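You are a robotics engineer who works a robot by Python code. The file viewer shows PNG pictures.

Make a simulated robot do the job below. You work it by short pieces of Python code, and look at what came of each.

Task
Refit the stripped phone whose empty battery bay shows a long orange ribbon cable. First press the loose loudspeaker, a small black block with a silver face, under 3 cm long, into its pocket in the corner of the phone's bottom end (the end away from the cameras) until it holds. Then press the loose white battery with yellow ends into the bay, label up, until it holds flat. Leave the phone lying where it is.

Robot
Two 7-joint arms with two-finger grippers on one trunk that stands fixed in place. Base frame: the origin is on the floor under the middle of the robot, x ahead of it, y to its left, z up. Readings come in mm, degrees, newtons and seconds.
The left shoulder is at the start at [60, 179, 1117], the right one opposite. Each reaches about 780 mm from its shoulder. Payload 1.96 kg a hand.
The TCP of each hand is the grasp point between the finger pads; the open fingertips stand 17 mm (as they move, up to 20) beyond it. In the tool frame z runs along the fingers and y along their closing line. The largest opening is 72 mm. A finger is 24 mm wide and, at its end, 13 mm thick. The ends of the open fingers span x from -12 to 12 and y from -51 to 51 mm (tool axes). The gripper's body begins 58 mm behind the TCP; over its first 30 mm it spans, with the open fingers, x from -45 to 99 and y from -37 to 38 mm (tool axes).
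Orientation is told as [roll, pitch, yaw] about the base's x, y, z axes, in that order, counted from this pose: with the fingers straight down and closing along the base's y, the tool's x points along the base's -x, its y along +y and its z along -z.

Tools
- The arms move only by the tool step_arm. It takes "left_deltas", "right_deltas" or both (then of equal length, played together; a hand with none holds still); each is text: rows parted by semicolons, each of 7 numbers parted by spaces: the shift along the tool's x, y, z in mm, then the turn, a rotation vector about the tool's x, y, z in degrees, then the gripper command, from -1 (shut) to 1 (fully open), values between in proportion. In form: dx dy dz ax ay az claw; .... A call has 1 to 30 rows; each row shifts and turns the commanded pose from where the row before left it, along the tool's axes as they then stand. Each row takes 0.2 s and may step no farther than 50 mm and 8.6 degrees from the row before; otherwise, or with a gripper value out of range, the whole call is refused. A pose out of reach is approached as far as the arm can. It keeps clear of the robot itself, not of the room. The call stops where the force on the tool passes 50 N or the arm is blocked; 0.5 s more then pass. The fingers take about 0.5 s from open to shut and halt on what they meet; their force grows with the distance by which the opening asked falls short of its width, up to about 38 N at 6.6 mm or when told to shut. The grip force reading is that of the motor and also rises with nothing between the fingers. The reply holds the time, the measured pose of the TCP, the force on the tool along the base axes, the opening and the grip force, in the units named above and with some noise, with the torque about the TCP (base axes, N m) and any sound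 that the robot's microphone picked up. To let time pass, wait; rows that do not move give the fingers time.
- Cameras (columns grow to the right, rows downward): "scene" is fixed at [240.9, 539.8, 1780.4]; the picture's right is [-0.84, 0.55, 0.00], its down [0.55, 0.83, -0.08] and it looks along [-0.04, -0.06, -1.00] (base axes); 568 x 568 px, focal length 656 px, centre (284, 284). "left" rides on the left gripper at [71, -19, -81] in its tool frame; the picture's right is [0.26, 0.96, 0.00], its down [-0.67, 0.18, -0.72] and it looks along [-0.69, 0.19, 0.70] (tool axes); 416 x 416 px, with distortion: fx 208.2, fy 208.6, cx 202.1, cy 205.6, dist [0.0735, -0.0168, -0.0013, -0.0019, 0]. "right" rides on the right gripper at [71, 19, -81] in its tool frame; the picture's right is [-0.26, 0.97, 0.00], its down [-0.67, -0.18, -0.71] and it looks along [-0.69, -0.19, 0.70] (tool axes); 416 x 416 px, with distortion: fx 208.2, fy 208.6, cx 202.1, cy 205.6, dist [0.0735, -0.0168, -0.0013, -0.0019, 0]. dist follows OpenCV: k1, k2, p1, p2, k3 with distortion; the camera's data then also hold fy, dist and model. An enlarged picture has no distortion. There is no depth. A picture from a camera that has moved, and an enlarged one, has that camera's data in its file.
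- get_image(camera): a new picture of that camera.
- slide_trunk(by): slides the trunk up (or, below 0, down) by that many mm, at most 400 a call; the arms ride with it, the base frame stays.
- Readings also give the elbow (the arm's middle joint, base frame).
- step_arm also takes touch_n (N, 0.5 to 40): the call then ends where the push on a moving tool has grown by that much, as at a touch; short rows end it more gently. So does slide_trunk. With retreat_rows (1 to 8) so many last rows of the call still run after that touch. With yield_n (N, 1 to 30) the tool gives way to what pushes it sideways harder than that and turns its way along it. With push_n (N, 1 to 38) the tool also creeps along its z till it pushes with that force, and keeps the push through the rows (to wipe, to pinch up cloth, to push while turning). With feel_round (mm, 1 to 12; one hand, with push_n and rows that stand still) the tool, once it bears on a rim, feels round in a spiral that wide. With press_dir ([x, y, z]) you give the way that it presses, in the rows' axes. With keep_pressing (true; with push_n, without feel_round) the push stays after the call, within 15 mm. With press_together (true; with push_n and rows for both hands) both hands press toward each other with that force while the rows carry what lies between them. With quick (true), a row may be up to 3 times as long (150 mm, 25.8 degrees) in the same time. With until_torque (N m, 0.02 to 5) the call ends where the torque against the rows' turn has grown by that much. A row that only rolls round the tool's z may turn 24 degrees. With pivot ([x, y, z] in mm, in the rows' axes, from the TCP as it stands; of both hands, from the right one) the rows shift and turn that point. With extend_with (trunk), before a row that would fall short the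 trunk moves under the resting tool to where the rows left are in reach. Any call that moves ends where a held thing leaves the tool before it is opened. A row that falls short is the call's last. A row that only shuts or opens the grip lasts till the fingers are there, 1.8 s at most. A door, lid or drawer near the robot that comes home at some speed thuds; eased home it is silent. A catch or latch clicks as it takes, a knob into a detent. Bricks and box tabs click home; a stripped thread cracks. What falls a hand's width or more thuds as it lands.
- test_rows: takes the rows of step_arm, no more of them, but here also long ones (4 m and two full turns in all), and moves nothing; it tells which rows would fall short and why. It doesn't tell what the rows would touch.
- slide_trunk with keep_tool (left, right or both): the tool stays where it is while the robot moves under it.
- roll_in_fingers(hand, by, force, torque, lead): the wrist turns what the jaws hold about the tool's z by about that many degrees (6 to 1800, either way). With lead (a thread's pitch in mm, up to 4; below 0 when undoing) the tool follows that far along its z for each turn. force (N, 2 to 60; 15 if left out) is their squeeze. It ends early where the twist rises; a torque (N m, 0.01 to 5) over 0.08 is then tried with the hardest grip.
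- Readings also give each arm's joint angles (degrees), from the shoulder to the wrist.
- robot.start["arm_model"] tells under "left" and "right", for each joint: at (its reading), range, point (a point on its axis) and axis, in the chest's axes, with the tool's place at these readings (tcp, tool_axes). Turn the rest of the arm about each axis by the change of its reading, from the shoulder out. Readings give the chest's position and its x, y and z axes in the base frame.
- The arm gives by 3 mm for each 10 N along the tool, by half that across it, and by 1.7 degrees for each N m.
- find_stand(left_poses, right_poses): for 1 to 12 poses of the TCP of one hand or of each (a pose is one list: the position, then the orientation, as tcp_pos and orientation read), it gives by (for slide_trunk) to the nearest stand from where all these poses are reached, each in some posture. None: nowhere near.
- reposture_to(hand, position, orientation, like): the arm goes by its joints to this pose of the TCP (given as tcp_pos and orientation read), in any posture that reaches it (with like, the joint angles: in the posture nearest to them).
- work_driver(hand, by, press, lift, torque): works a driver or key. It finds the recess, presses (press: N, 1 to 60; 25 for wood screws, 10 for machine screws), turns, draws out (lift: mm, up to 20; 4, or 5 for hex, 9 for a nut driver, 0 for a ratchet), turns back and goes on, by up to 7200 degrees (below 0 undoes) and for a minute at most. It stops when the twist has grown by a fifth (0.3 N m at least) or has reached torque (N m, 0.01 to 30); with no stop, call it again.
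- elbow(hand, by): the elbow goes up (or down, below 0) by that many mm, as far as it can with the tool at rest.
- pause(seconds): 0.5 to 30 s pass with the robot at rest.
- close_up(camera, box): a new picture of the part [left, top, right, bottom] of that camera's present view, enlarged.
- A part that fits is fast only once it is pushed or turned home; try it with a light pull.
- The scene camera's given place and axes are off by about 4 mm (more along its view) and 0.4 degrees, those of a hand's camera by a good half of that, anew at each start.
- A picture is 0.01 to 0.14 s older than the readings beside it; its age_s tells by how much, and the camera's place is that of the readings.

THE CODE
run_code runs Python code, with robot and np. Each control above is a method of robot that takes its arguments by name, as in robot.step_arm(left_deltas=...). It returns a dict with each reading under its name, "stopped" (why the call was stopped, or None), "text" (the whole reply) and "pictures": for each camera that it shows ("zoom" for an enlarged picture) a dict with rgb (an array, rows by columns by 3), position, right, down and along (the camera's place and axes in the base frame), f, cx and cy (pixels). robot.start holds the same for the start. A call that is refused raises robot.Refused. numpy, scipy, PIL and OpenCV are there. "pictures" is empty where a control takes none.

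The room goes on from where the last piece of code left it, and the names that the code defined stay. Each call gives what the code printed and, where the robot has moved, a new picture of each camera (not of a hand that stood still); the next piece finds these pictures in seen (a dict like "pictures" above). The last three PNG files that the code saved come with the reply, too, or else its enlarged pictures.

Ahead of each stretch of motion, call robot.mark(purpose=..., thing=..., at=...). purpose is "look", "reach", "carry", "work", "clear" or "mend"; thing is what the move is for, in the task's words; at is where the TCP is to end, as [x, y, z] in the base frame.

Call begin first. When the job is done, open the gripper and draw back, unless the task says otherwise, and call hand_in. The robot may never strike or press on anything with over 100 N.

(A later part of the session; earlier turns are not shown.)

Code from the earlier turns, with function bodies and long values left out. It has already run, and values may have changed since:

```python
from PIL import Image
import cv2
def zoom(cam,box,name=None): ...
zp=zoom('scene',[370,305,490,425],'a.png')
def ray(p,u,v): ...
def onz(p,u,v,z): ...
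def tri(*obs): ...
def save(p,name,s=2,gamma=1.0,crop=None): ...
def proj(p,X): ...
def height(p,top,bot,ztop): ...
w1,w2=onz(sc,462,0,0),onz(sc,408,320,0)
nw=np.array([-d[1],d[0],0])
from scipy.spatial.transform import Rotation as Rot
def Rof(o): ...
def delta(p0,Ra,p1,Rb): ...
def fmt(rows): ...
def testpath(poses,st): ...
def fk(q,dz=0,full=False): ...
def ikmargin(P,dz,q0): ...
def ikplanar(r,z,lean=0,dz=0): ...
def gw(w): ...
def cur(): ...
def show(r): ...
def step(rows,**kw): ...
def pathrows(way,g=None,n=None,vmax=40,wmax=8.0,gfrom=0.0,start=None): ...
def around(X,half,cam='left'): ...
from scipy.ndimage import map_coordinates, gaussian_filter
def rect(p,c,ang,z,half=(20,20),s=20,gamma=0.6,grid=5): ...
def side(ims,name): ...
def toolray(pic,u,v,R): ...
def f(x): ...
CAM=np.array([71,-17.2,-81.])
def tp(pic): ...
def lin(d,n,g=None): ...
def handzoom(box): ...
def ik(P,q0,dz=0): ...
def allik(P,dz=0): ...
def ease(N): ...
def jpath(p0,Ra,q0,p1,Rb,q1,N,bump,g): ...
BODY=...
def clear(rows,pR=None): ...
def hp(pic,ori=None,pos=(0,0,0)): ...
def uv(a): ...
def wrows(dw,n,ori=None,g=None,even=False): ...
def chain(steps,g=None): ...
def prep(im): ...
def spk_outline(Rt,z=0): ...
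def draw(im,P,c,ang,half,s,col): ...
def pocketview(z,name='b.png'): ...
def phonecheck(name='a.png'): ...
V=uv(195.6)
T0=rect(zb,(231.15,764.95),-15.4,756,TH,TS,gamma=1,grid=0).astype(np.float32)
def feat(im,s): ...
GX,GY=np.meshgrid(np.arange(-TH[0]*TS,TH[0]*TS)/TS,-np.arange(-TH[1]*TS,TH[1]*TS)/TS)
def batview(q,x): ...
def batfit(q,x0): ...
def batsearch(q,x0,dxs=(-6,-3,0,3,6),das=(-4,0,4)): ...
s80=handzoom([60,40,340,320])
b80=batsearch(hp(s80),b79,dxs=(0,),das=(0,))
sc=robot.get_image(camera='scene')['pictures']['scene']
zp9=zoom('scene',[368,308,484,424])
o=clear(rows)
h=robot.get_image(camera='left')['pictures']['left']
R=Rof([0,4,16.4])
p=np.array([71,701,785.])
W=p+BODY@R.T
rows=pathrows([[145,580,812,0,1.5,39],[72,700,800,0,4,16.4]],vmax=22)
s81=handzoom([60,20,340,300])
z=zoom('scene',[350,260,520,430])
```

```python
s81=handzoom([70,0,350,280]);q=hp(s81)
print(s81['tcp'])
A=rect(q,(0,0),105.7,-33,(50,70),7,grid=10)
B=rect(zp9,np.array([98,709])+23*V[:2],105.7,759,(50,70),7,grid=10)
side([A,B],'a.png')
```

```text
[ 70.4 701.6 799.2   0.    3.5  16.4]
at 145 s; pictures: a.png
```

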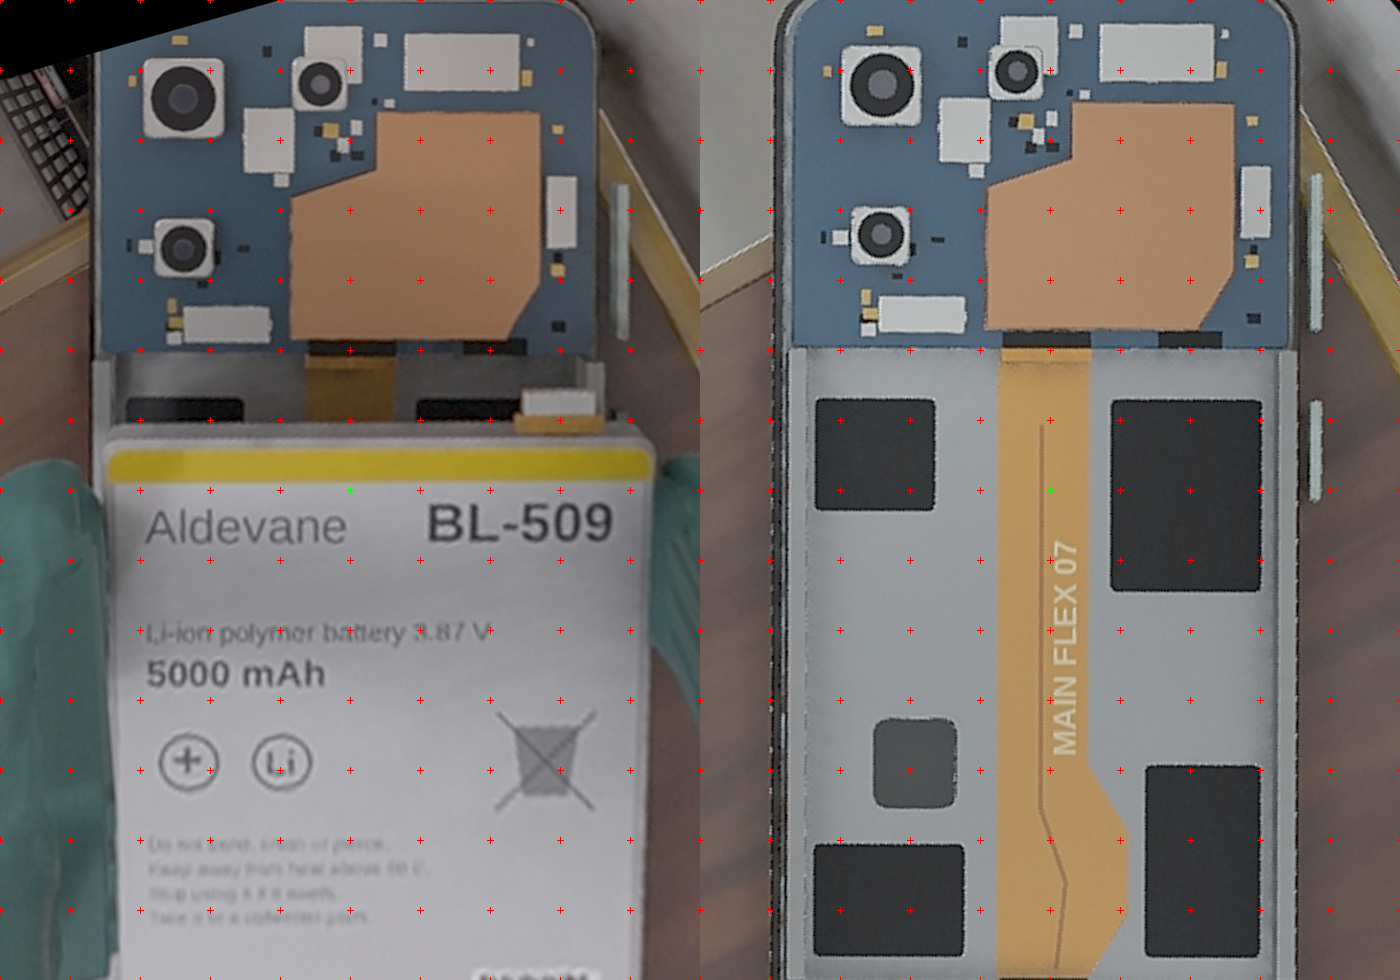

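```python
# phone frame: origin at bay centre, X across (105.55), Y toward cameras
a0=105.6;ex=uv(a0);ey=uv(a0+90)
ex=np.r_[ex[:2],0];ey=np.r_[ey[:2],0]
c0=np.array([98,709,0.])+(399.5-405)/9*ex-(646.5-630)/9*ey
PX,PY=np.meshgrid(np.arange(-36,36,1/8),np.arange(95,44,-1/8))
def samp(q,P):
    w=(proj(q,P)-0.5).astype(np.float32);return np.stack([map_coordinates(q['rgb'][...,c].astype(np.float32),[w[...,1],w[...,0]],order=1) for c in range(3)],-1)
def phT(zb): return samp(zp9,c0+[0,0,zb]+PX[...,None]*ex+PY[...,None]*ey)
def phview(q,x):
    Rb=Rot.from_euler('xyz',x[3:],degrees=True).as_matrix();return samp(q,x[:3]+PX[...,None]*Rb[:,0]+PY[...,None]*Rb[:,1])
def ft(im,s):
    g=np.log(im.mean(2)+15);return cv2.GaussianBlur(g,(0,0),s)-cv2.GaussianBlur(g,(0,0),4*s)
def phfit(q,x0,free=(0,1,2,5),zb=758):
    x=np.array(x0,float);T=phT(zb)
    for s_ in (8,3):
        im=phview(q,x);bad=(im.sum(2)<10).astype(np.uint8)
        m=(cv2.dilate(bad,np.ones((51,51),np.uint8))==0)&(np.abs(PX)<33.5)&(PY<92)&(PY>48)
        for cx,cy,rr in [(-23,83,8.5),(-3.5,85,6),(-23,61.5,6.5)]: m&=(np.maximum(abs(PX-cx),abs(PY-cy))>rr)
        m[::2]=False;m[:,::2]=False
        t=ft(T,s_)[m];t=t/t.std()
        def f(x):
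            v=ft(phview(q,x),s_)[m];return v/v.std()-t
        for it in range(10):
            e=f(x);J=np.array([(f(x+0.1*np.eye(6)[i])-e)/0.1 for i in free]).T;dx=np.linalg.lstsq(J,-e,rcond=None)[0];x[list(free)]+=dx
            if np.abs(dx).max()<0.01: break
    print('phone',x,'rms',e.std());return x
def rel(b,ph):
    Rb=Rot.from_euler('xyz',b[3:],degrees=True).as_matrix();Rp=Rot.from_euler('xyz',ph[3:],degrees=True).as_matrix()
    C=np.array([[0,0,-4.1]]+[[sx*43.15,sy*31.75,-4.1] for sx in(1,-1) for sy in (1,-1)]);W=(b[:3]+C@Rb.T-ph[:3])@Rp
    d=Rp.T@Rb[:,0];print('battery underside in the phone frame (centre, corners)\n',W.round(2),'yaw err',np.degrees(np.arctan2(d[1],d[0]))-90);return W
def bpred(ori):
    R0=Rof(s80['tcp'][3:]);D=Rof(ori)@R0.T
    return np.r_[D@b80[:3],(Rot.from_matrix(D)*Rot.from_euler('xyz',b80[3:],degrees=True)).as_euler('xyz',degrees=True)]
x0=np.r_[-26*ey[:2],-33,0,0,105.6]
p4=phfit(q,x0);p6=phfit(q,p4,range(6))
print(bpred(s81['tcp'][3:]));b81=batfit(q,bpred(s81['tcp'][3:]))
rel(b81,p4);rel(b81,p6)
side([np.clip(phT(758),0,255).astype(np.uint8),np.clip(phview(q,p6),0,255).astype(np.uint8)],'a.png')
Image.fromarray(np.clip(np.hstack([T0,batview(q,b81)]),0,255).astype(np.uint8)).save('b.png');print(GX.min(),GX.max(),GY.min(),GY.max(),GX.shape)
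```

```text
phone [ 25.39   7.02 -32.84   0.     0.   105.64] rms 0.24922416
phone [ 25.4    7.17 -33.56   0.42  -0.73 105.76] rms 0.23197752
[  23.54    7.07  -12.39    0.18   -3.17 -164.4 ]
fit [  23.55    7.06  -12.4     0.11   -3.32 -164.37] rms 0.35474297
battery underside in the phone frame (centre, corners)
 [[  0.53   2.    16.35]
 [-31.22  45.08  18.91]
 [ 32.28  45.08  18.78]
 [-31.22 -41.08  13.91]
 [ 32.27 -41.07  13.78]] yaw err -0.003027082605456144
battery underside in the phone frame (centre, corners)
 [[  0.61   2.18  17.04]
 [-31.01  45.34  19.69]
 [ 32.48  45.2   18.75]
 [-31.26 -40.85  15.32]
 [ 32.23 -40.99  14.39]] yaw err -0.16718075214325268
-46.0 45.875 -34.875 35.0 (560, 736)
at 145 s; pictures: a.png, b.png
```

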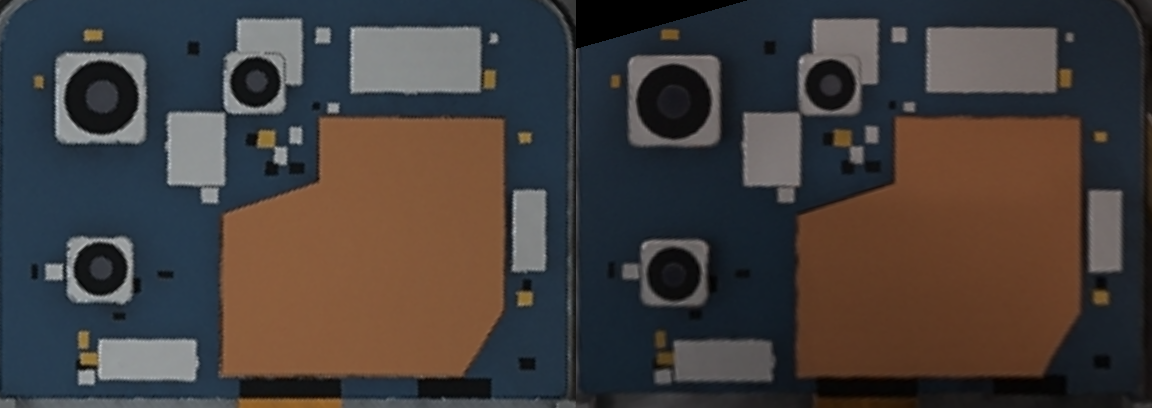

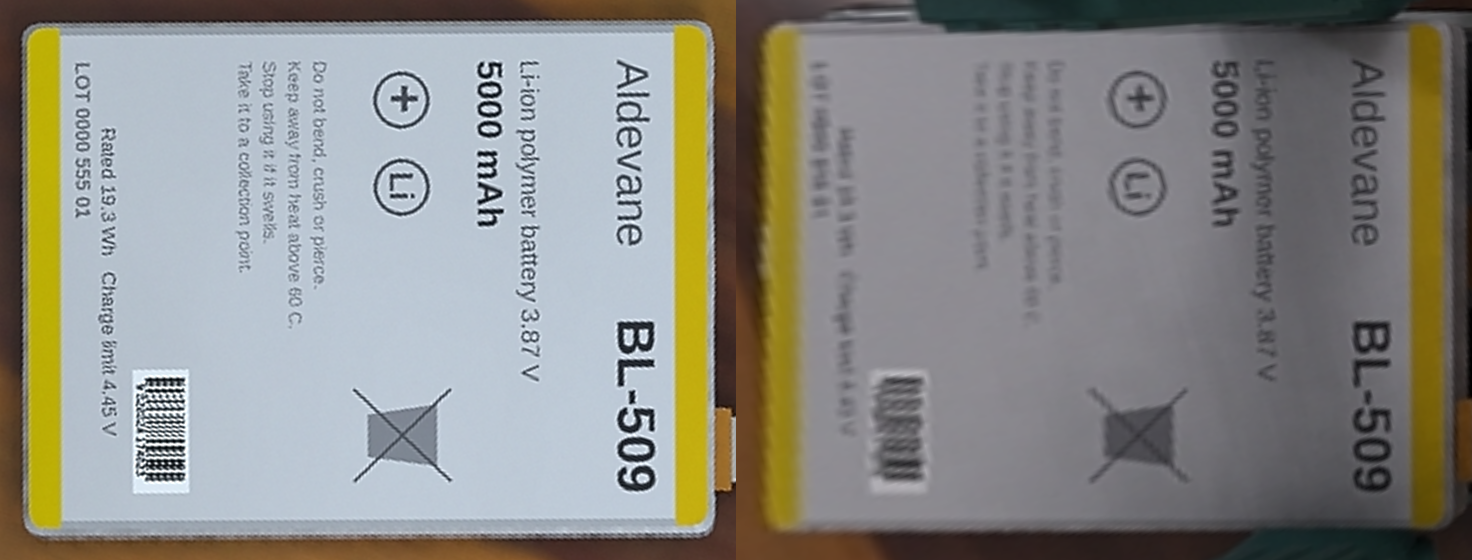

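```python
d=-2.5*ey-0.5*ex;rv=1.5*np.r_[uv(106.4)[:2],0]
rows=chain([(0.4*d+[0,0,-3],0.4*rv),(0.4*d+[0,0,-4],0.4*rv),(0.2*d+[0,0,-3],0.2*rv),([0,0,-1.5],[0,0,0])])
r=step(rows,touch_n=3)
def meas(ph):
    s=handzoom([70,0,350,280]);q=hp(s);p=phfit(q,ph);b=batfit(q,bpred(s['tcp'][3:]));rel(b,p);return s,p,b
ph=p4.copy();ph[:3]-=d+[0,0,-11.5]
s82,p82,b82=meas(ph);save(s82,'a.png',2,0.7)
z82=zoom('scene',[368,308,484,424]);side([rect(zp9,c0,105.6,757,(50,75),7,grid=0),rect(z82,c0,105.6,757,(50,75),7,grid=0)],'b.png')
```

```text
t 146.6 pos [73.1, 700.0, 788.5] ori [0.0, 4.8, 16.2] F [-0.1, 0.1, -0.5] M [-0.03, 0.01, -0.02] w 62.8 gf 29.3 q [92.9, 73.9, 11.0, 58.5, -19.6, 50.9, -60.5] stop None
{"left joints allow a turn about the tool's z of": [120.0, -260.0]}
phone [ 23.06   6.82 -21.69   0.     0.   105.35] rms 0.23544246
fit [  23.27    6.89  -12.93    0.11   -4.67 -164.55] rms 0.33596003
battery underside in the phone frame (centre, corners)
 [[  0.     0.12   4.67]
 [-31.82  43.06   8.25]
 [ 31.68  43.18   8.12]
 [-31.67 -42.95   1.22]
 [ 31.83 -42.83   1.09]] yaw err 0.10127548679862741
at 147 s; pictures: scene, left, a.png, b.png
```

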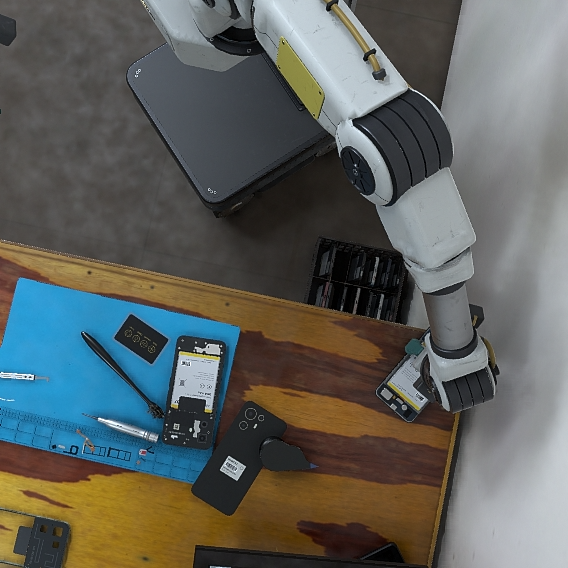

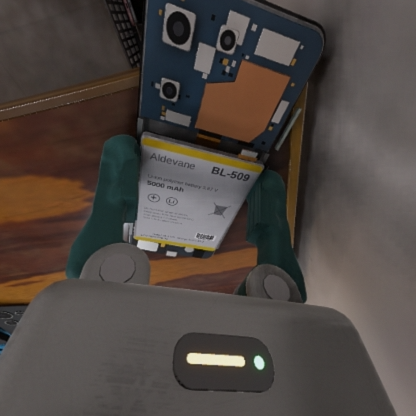

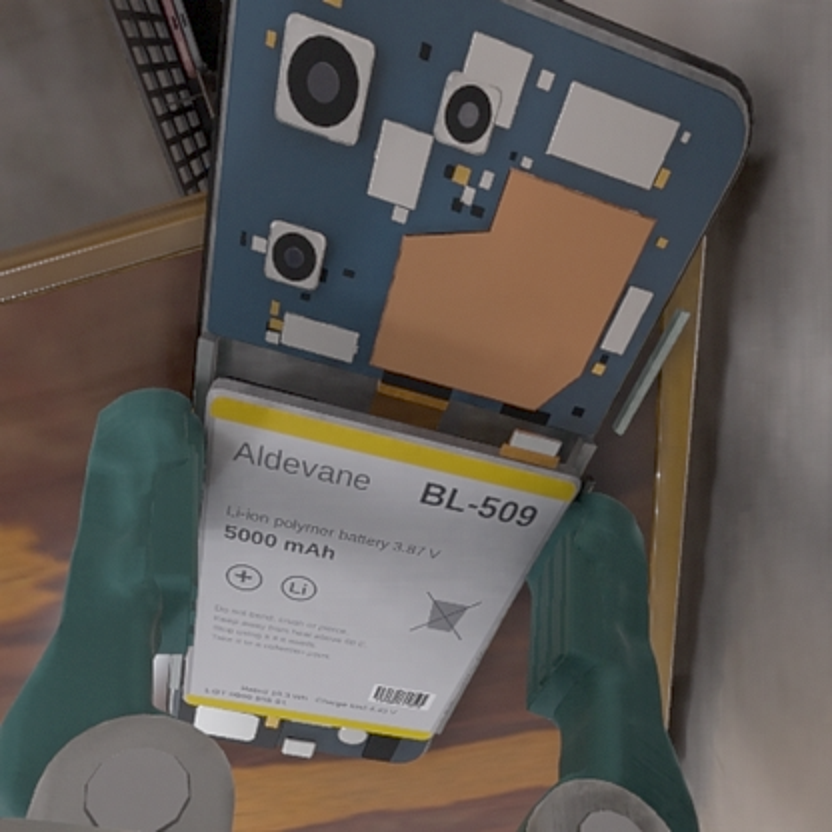

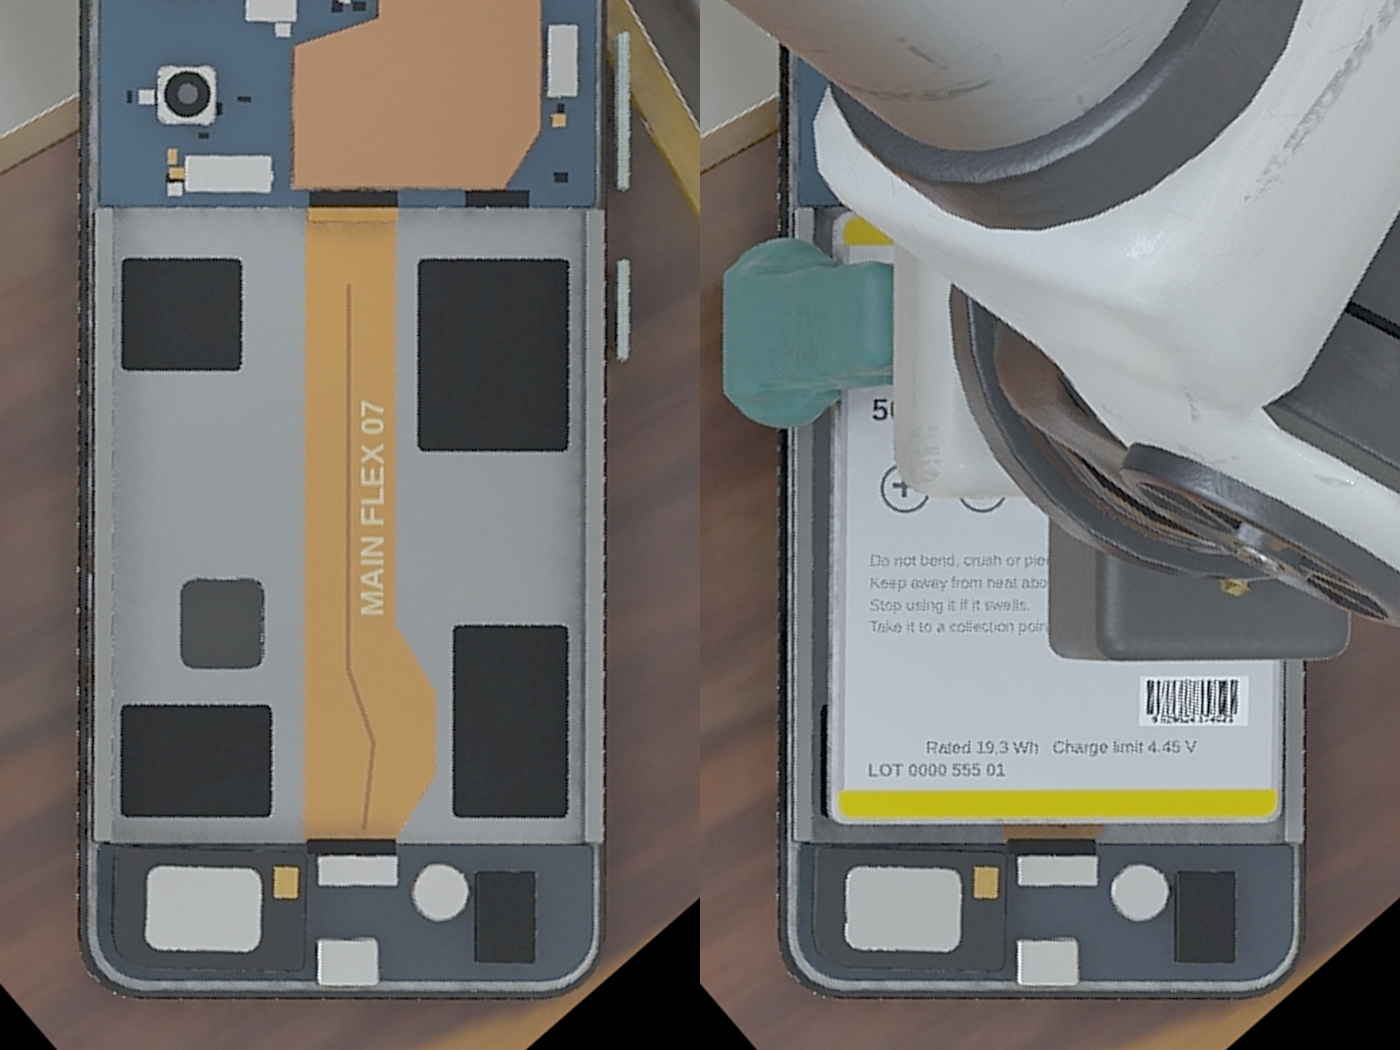

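```python
r=step(wrows([0,0,-4.2],6,even=True),touch_n=1.5)
ph=p82.copy();ph[2]+=788.5-cur()[0][2]
s83,p83,b83=meas(ph);save(s83,'a.png',2,0.7)
z83=zoom('scene',[368,308,484,424]);side([rect(z82,c0,105.6,757,(50,75),7,grid=0),rect(z83,c0,105.6,757,(50,75),7,grid=0)],'b.png')
```

```text
t 148.2 pos [73.3, 700.9, 786.0] ori [0.0, 4.8, 16.2] F [0.0, -0.4, 1.2] M [-0.01, 0.03, 0.02] w 62.8 gf 29.8 q [92.8, 74.7, 10.9, 57.5, -19.5, 51.0, -60.6] stop stopped in row 6 (left hand): the force on the tool changed by as much as was asked; the commanded pose now lies on the row's line, as far along as the tool got
{"left joints allow a turn about the tool's z of": [120.0, -260.0], 'stopped in row 6 (left hand)': "the force on the tool changed by as much as was asked; the commanded pose now lies on the row's line, as far along as the tool got"}
phone [ 23.22   5.79 -18.44   0.     0.   105.35] rms 0.23127237
fit [  23.28    6.9   -12.94    0.14   -4.66 -164.56] rms 0.3470965
battery underside in the phone frame (centre, corners)
 [[  1.04  -0.02   1.41]
 [-30.78  42.94   4.99]
 [ 32.72  43.05   4.84]
 [-30.65 -43.08  -2.01]
 [ 32.85 -42.97  -2.17]] yaw err 0.08708240909597009
at 148 s; pictures: scene, left, a.png, b.png
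```

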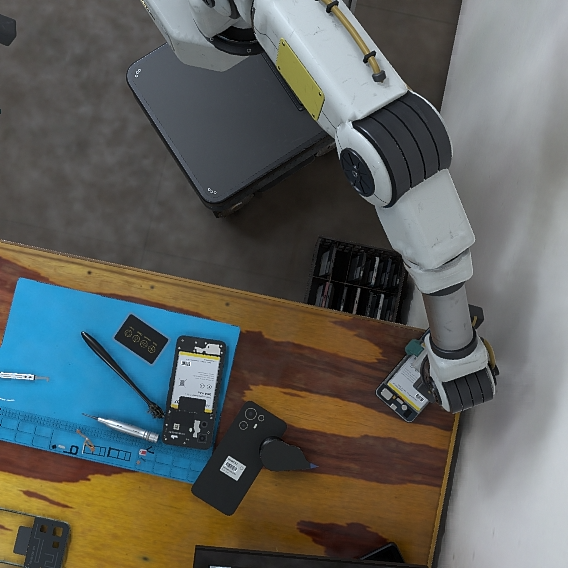

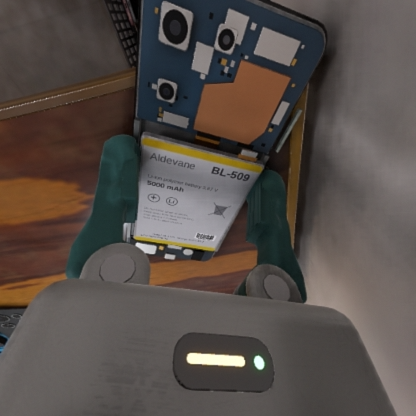

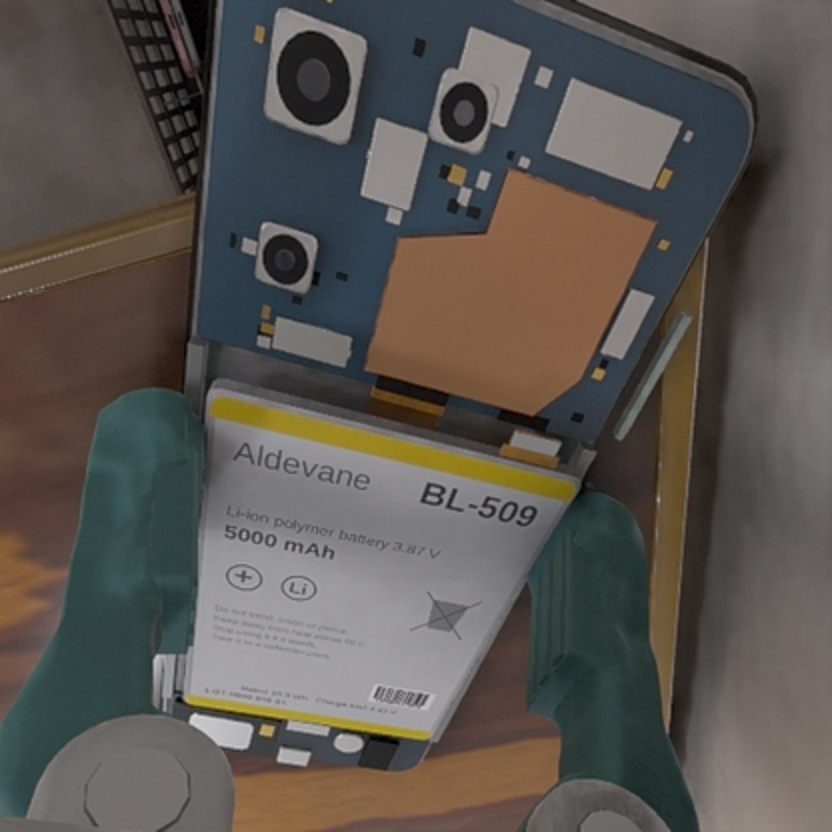

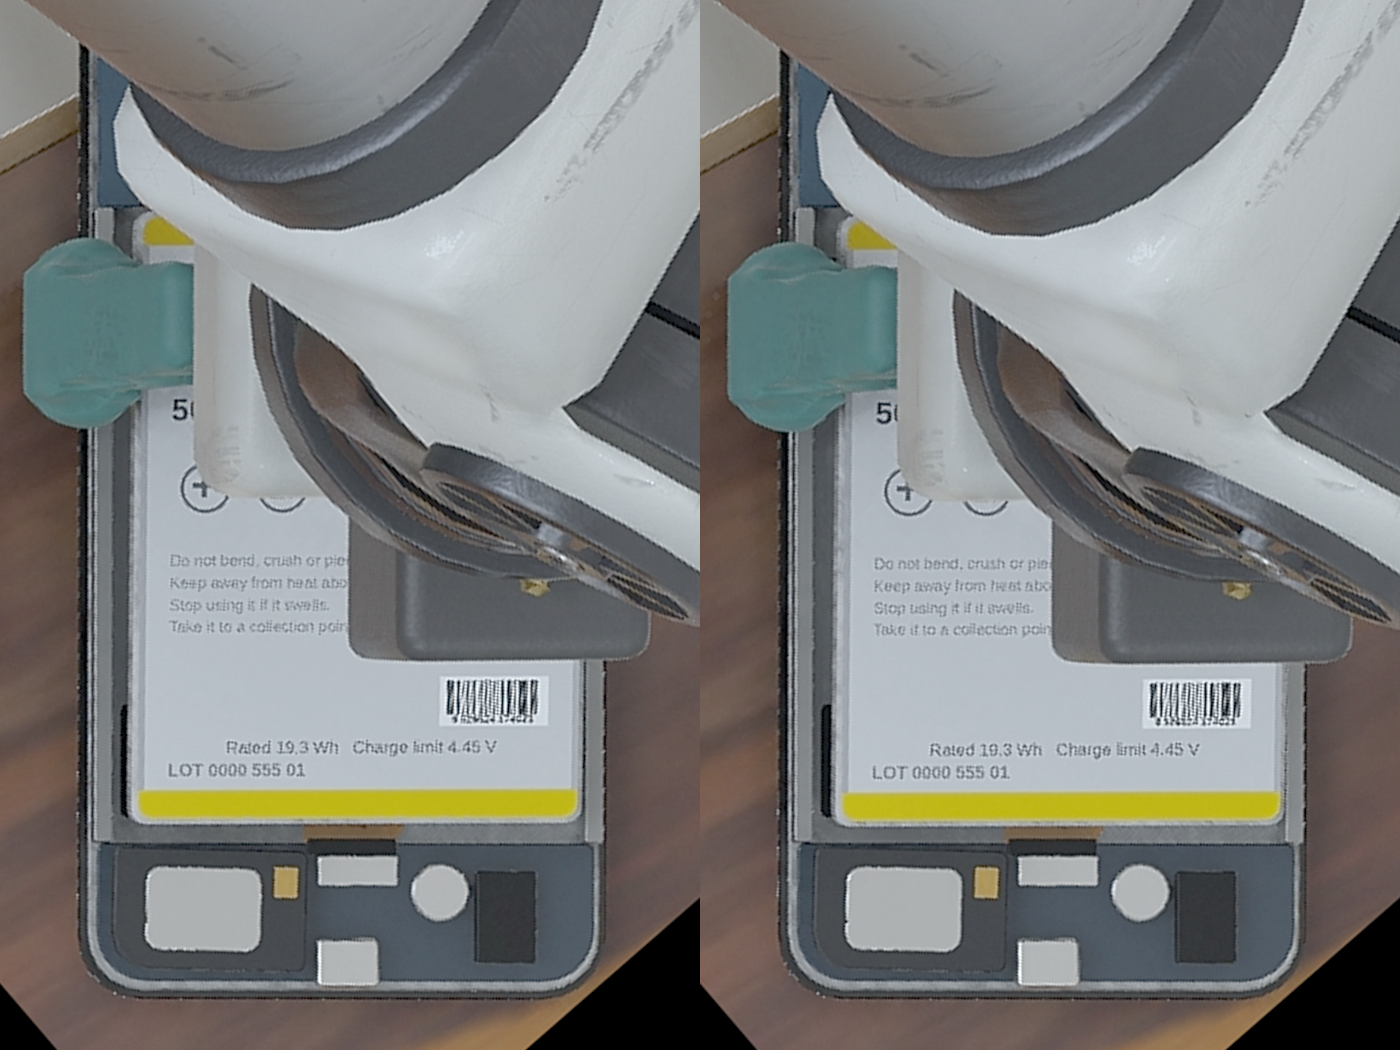

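```python
Z=[0,0,0]
r=step(chain([(-0.8*ex+[0,0,0.2],Z),(Z,Z,gw(60.5)),(Z,Z,gw(64)),(Z,Z,gw(67.5)),([0,0,0.5],Z,gw(67.5))]))
s84=handzoom([70,0,350,280]);q=hp(s84);p84=phfit(q,p83);save(s84,'a.png',2,0.7)
z84=zoom('scene',[368,308,484,424]);side([rect(z83,c0,105.6,757,(50,75),7,grid=0),rect(z84,c0,105.6,757,(50,75),7,grid=0)],'b.png')
b84=batfit(q,np.r_[p84[:3]+[0,0,2],0,0,-164.6]);rel(b84,p84)
```

```text
t 149.9 pos [71.9, 701.1, 786.2] ori [0.0, 4.9, 16.4] F [-0.4, -0.2, -0.1] M [-0.01, 0.02, -0.03] w 68.0 gf 0.1 q [92.8, 74.6, 10.8, 57.7, -19.6, 51.1, -60.5] stop None
{"left joints allow a turn about the tool's z of": [120.0, -260.0]}
phone [ 23.32   6.69 -18.83   0.     0.   105.66] rms 0.25232935
fit [  23.7     6.5   -16.4    -0.59   -0.16 -164.41] rms 0.32572803
battery underside in the phone frame (centre, corners)
 [[ -0.24  -0.3   -1.67]
 [-31.94  42.89  -1.88]
 [ 31.56  42.81  -1.23]
 [-32.04 -43.41  -2.11]
 [ 31.46 -43.49  -1.47]] yaw err -0.06654728575374236
at 150 s; pictures: scene, left, a.png, b.png
```

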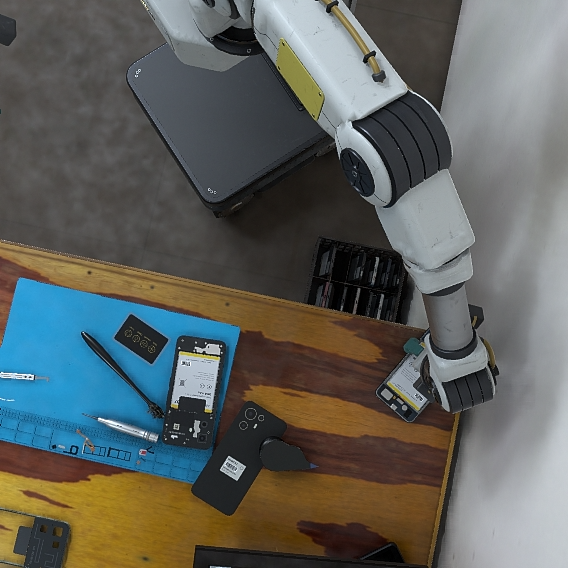

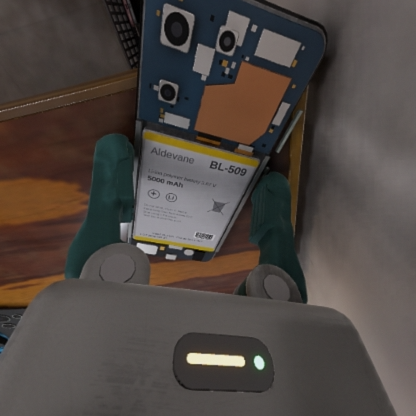

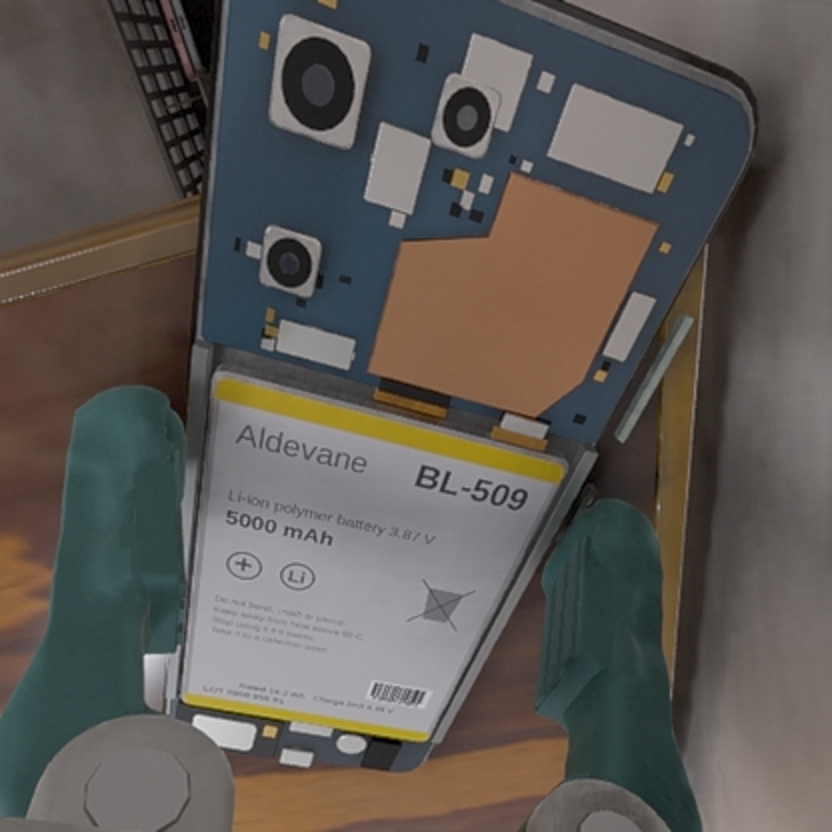

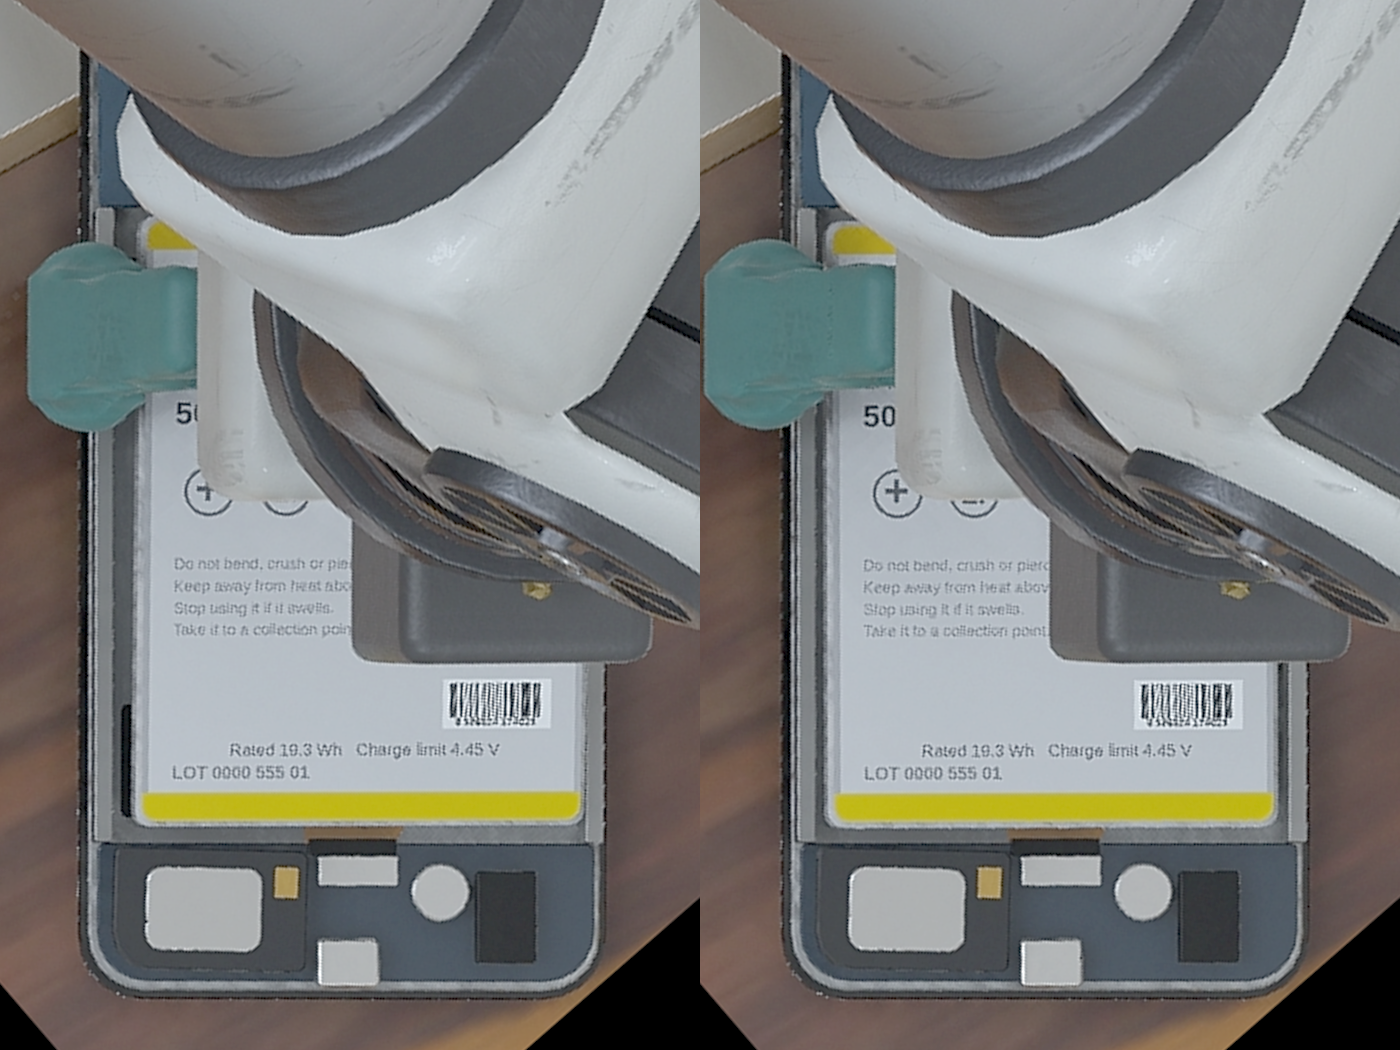

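```python
p,R=cur();c=p+b84[:3];print(c)
robot.mark(purpose='work',thing='battery',at=[round(c[0]),round(c[1]),786])
rv=-4.9*np.r_[uv(106.4)[:2],0];d=np.r_[b84[:2],0]
rows=chain([([0,0,5],Z),(0.15*d+[0,0,6],0.15*rv),(0.35*d+[0,0,2],0.35*rv,-1),(0.35*d,0.35*rv,-1),(0.15*d+[0,0,-1],0.15*rv,-1),([0,0,-2],Z,-1)])
print(robot.test_rows(left_deltas=fmt(rows))['text'])
r=step(rows)
s85=handzoom([70,0,350,280]);q=hp(s85);save(s85,'a.png',2,0.7)
x=b84.copy();x[:3]-=cur()[0]-p;x[3:5]=0;b85=batfit(q,x)
```

```text
[ 95.6 707.6 769.8]
every row is in reach
t 151.4 pos [96.7, 706.5, 796.8] ori [-0.2, 0.1, 16.5] F [0.0, 0.3, 0.0] M [0.02, 0.03, -0.02] w 0.0 gf 36.1 q [93.4, 73.6, 13.7, 58.0, -17.2, 50.3, -61.8] stop None
{"left joints allow a turn about the tool's z of": [120.0, -260.0]}
fit [  -0.74    0.05  -26.73   -0.33   -0.23 -164.27] rms 0.19972016
at 151 s; pictures: scene, left, a.png
```

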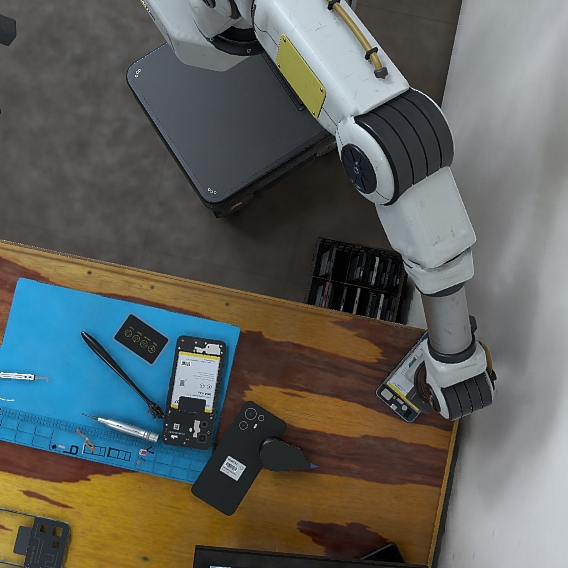

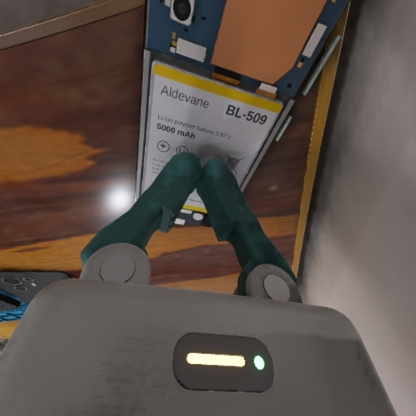

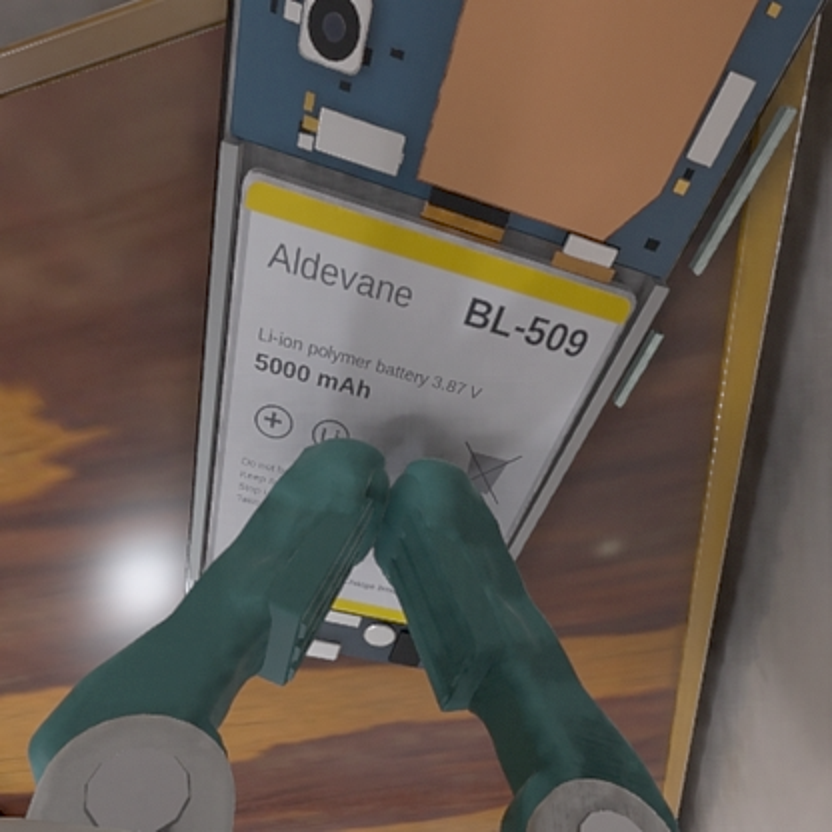

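```python
rows=chain([([0,0,-4],Z)]*2+[([0,0,-2],Z)]+[([0,0,-1.2],Z)]*9)
r=step(rows,touch_n=20)
print(r['text'])
s86=handzoom([70,0,350,280]);q=hp(s86);save(s86,'a.png',2,0.7)
```

```text
t 154.6 pos [96.1, 707.8, 784.3] ori [0.0, 0.1, 16.4] F [-0.6, 1.1, 2.6] M [0.01, 0.05, -0.02] w 0.0 gf 33.1 q [92.9, 75.7, 13.4, 56.0, -17.1, 49.9, -61.9] stop stopped in row 12 (left hand): the force on the tool changed by as much as was asked; the commanded pose now lies on the row's line, as far along as the tool got
{"left joints allow a turn about the tool's z of": [120.0, -260.0], 'heard': 'snap', 'stopped in row 12 (left hand)': "the force on the tool changed by as much as was asked; the commanded pose now lies on the row's line, as far along as the tool got"}
t: 154.6
left_tcp_pos: [96.1, 707.8, 784.3]
left_orientation: [0.0, 0.1, 16.4]
left_force: [-0.6, 1.1, 2.6]
left_moment: [0.01, 0.05, -0.02]
left_width: 0.0
left_grip_force: 33.1
left_joint angles: [92.9, 75.7, 13.4, 56.0, -17.1, 49.9, -61.9]
left_elbow: [54.9, 449.7, 1149.7]
right_tcp_pos: [397.7, 57.5, 962.5]
right_orientation: [-0.2, 0.1, 0.0]
right_force: [-0.3, 0.0, -0.5]
right_moment: [-0.01, -0.01, 0.0]
right_width: 71.6
right_grip_force: 0.0
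right_joint angles: [-28.5, 28.2, 7.4, 104.7, -4.7, 47.4, 38.2]
right_elbow: [194.6, -100.4, 1338.9]
left joints allow a turn about the tool's z of: [120.0, -260.0]
trunk travel left (down, up): [-662.0, 328.0]
chest position: [0.5, 2.3, 1117.1]
chest axes: [[1.0, 0.0, -0.0006], [0.0, 1.0, -0.0019], [0.0006, 0.0019, 1.0]]
heard: snap
stopped in row 12 (left hand): the force on the tool changed by as much as was asked; the commanded pose now lies on the row's line, as far along as the tool got
at 155 s; pictures: scene, left, a.png
```

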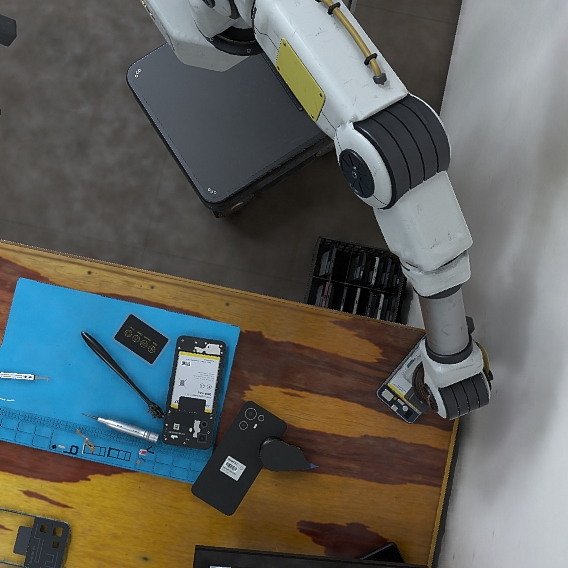

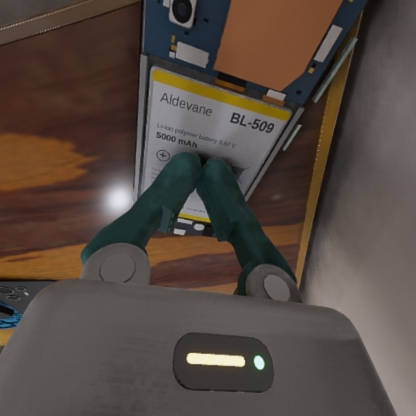

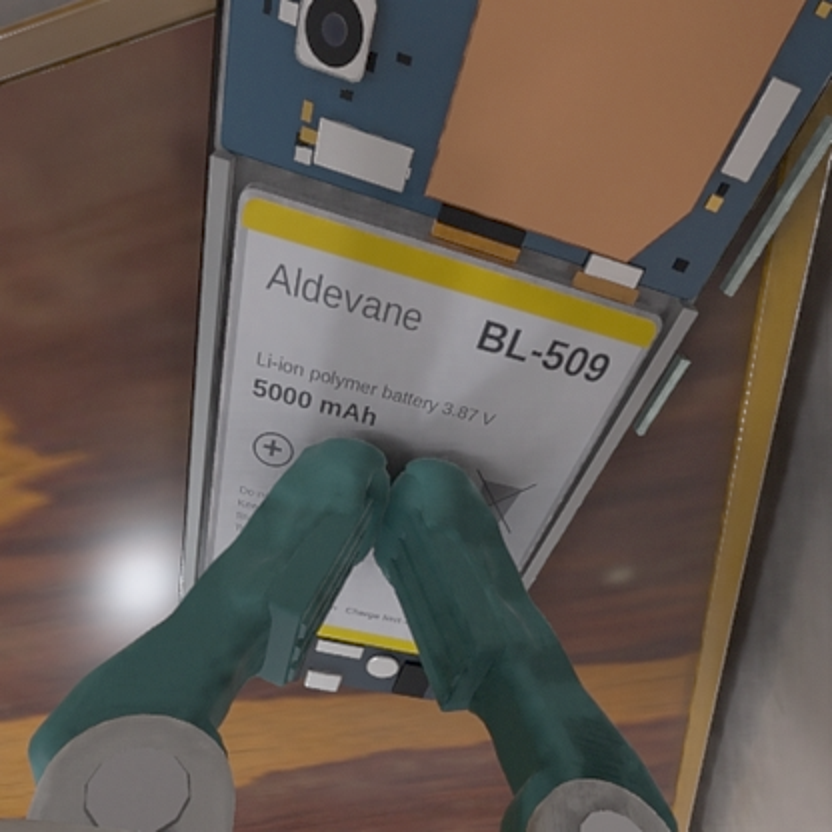

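```python
q5=hp(s85);p85=phfit(q5,np.r_[b85[:3]+[-0.3,0.2,-2.4],0,0,105.7]);rel(b85,p85)
q=hp(s86);b86=batfit(q,np.r_[-0.3,-0.5,-15.5,0,0,-164.4]);b86=batfit(q,b86);p86=phfit(q,np.r_[b86[:3]+[-0.3,0.2,-2],0,0,105.7]);rel(b86,p86)
side([rect(q5,p85[:2]+30*ey[:2],p85[5],p85[2]+1,(42,35),9,grid=0),rect(q,p86[:2]+30*ey[:2],p86[5],p86[2]+1,(42,35),9,grid=0)],'b.png')
rows=pathrows([[96.5,707,815,0,0,16.4],[135,640,875,0,0,20],[215,500,920,0,0,25]],g=1,gfrom=0.15,vmax=35)
print(len(rows));o=clear(rows);print(np.array(rows).round(1));print(robot.test_rows(left_deltas=fmt(rows))['text'])
```

```text
phone [ -1.07   0.43 -29.36   0.     0.   105.92] rms 0.38275623
battery underside in the phone frame (centre, corners)
 [[ -0.43  -0.2   -1.47]
 [-32.04  43.06  -1.48]
 [ 31.46  42.85  -1.12]
 [-32.32 -43.24  -1.83]
 [ 31.18 -43.45  -1.46]] yaw err -0.1847330396965816
fit [  -1.67    1.05  -16.84   -0.49   -0.32 -164.24] rms 0.21919227
fit [  -1.67    1.05  -16.84   -0.46   -0.33 -164.25] rms 0.22122967
phone [ -1.95   0.92 -18.14   0.     0.   105.83] rms 0.3768477
battery underside in the phone frame (centre, corners)
 [[  0.08  -0.28  -2.79]
 [-31.61  42.92  -2.8 ]
 [ 31.88  42.83  -2.29]
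 [-31.73 -43.38  -3.29]
 [ 31.76 -43.47  -2.79]] yaw err -0.07952038602672928
11
min z body,tips,wrist; wall [852.53 776.57 982.52  18.84] end [215. 500. 920.]
[[ -0.   -0.1 -10.3  -0.   -0.    0.   -1. ]
 [ -0.1  -0.9 -21.8   0.   -0.1  -0.   -1. ]
 [ -3.9 -16.2 -24.9   0.    0.   -0.8  -1. ]
 [ -7.2 -31.8 -20.6   0.    0.   -1.6   1. ]
 [ -6.2 -31.9 -15.2   0.    0.   -1.4   1. ]
 [ -5.  -29.5 -12.7   0.    0.   -1.1   1. ]
 [ -4.6 -31.  -11.5   0.    0.   -1.1   1. ]
 [ -4.2 -32.5  -9.5   0.    0.   -1.    1. ]
 [ -3.8 -34.   -6.6   0.    0.   -0.9   1. ]
 [ -2.  -21.2  -2.3   0.    0.   -0.5   1. ]
 [ -0.6  -7.2  -0.4   0.    0.   -0.2   1. ]]
every row is in reach
at 155 s; pictures: scene, b.png
```

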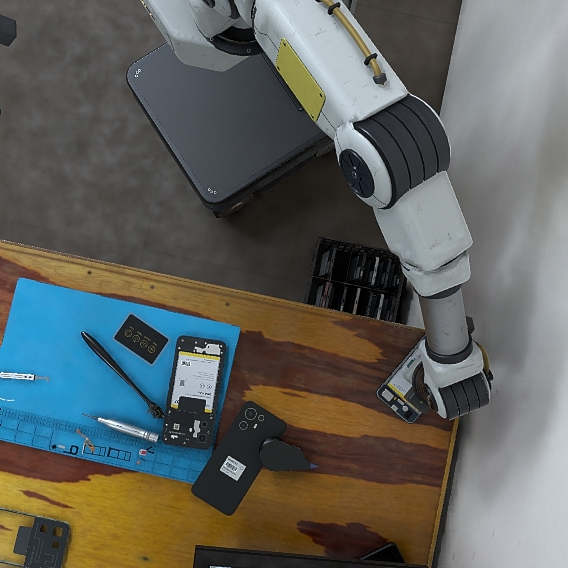

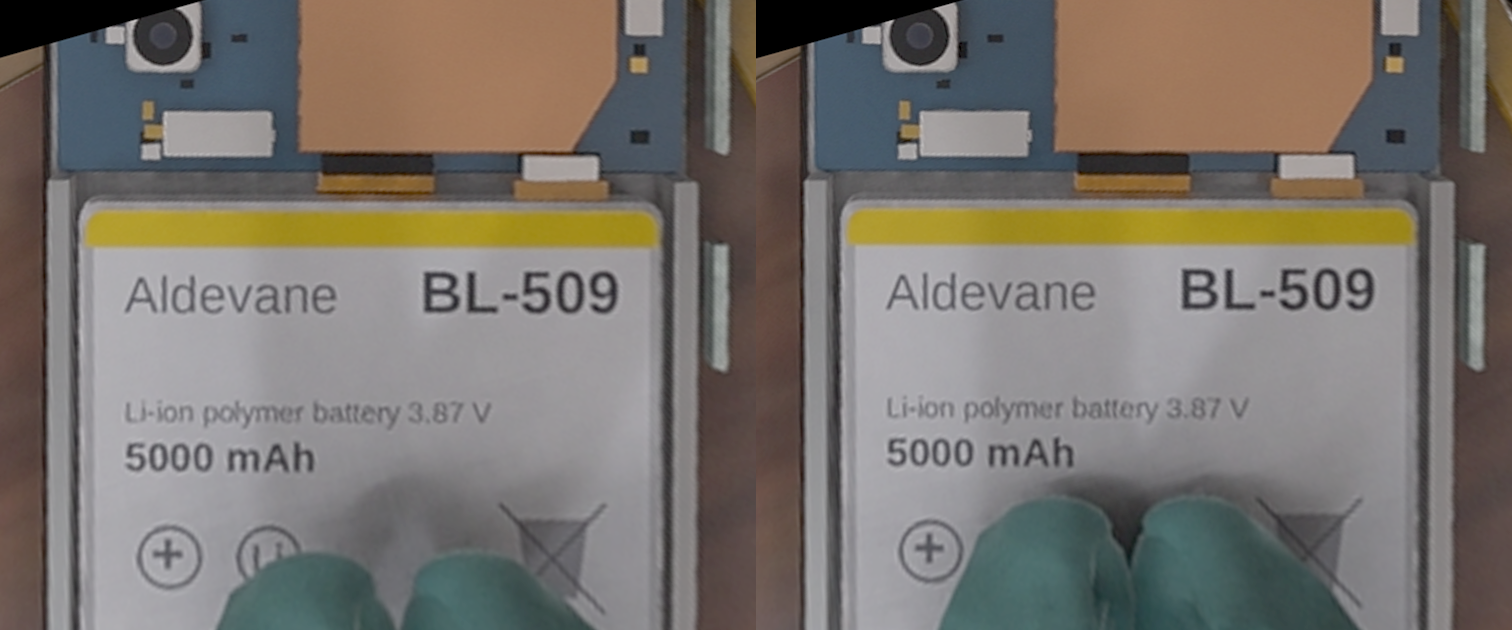

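```python
robot.mark(purpose='clear',thing='battery',at=[185,555,900])
rows=pathrows([[96.5,707,815,0,0,16.4],[130,650,865,0,0,19],[185,555,900,0,0,22]],g=1,gfrom=0.15,vmax=35)
r=step(rows)
zf=zoom('scene',[368,308,484,424])
side([rect(zp,c0+15*ey,105.6,757,(50,95),6,grid=0),rect(zf,c0+15*ey,105.6,757,(50,95),6,grid=0)],'a.png')
sf=robot.get_image(camera='scene')['pictures']['scene']
side([cv2.resize(im['rgb'][220:,:500],None,fx=1.7,fy=1.7,interpolation=cv2.INTER_CUBIC) for im in (robot.start['pictures']['scene'],sf)],'b.png')
```

```text
t 156.7 pos [187.0, 554.5, 898.2] ori [0.2, 0.1, 21.5] F [0.0, 0.2, 0.1] M [-0.01, 0.0, 0.02] w 71.6 gf 0.1 q [82.9, 35.2, 13.4, 109.4, -13.3, 36.6, -39.5] stop None
{"left joints allow a turn about the tool's z of": [160.0, -260.0]}
at 157 s; pictures: scene, left, a.png, b.png
```

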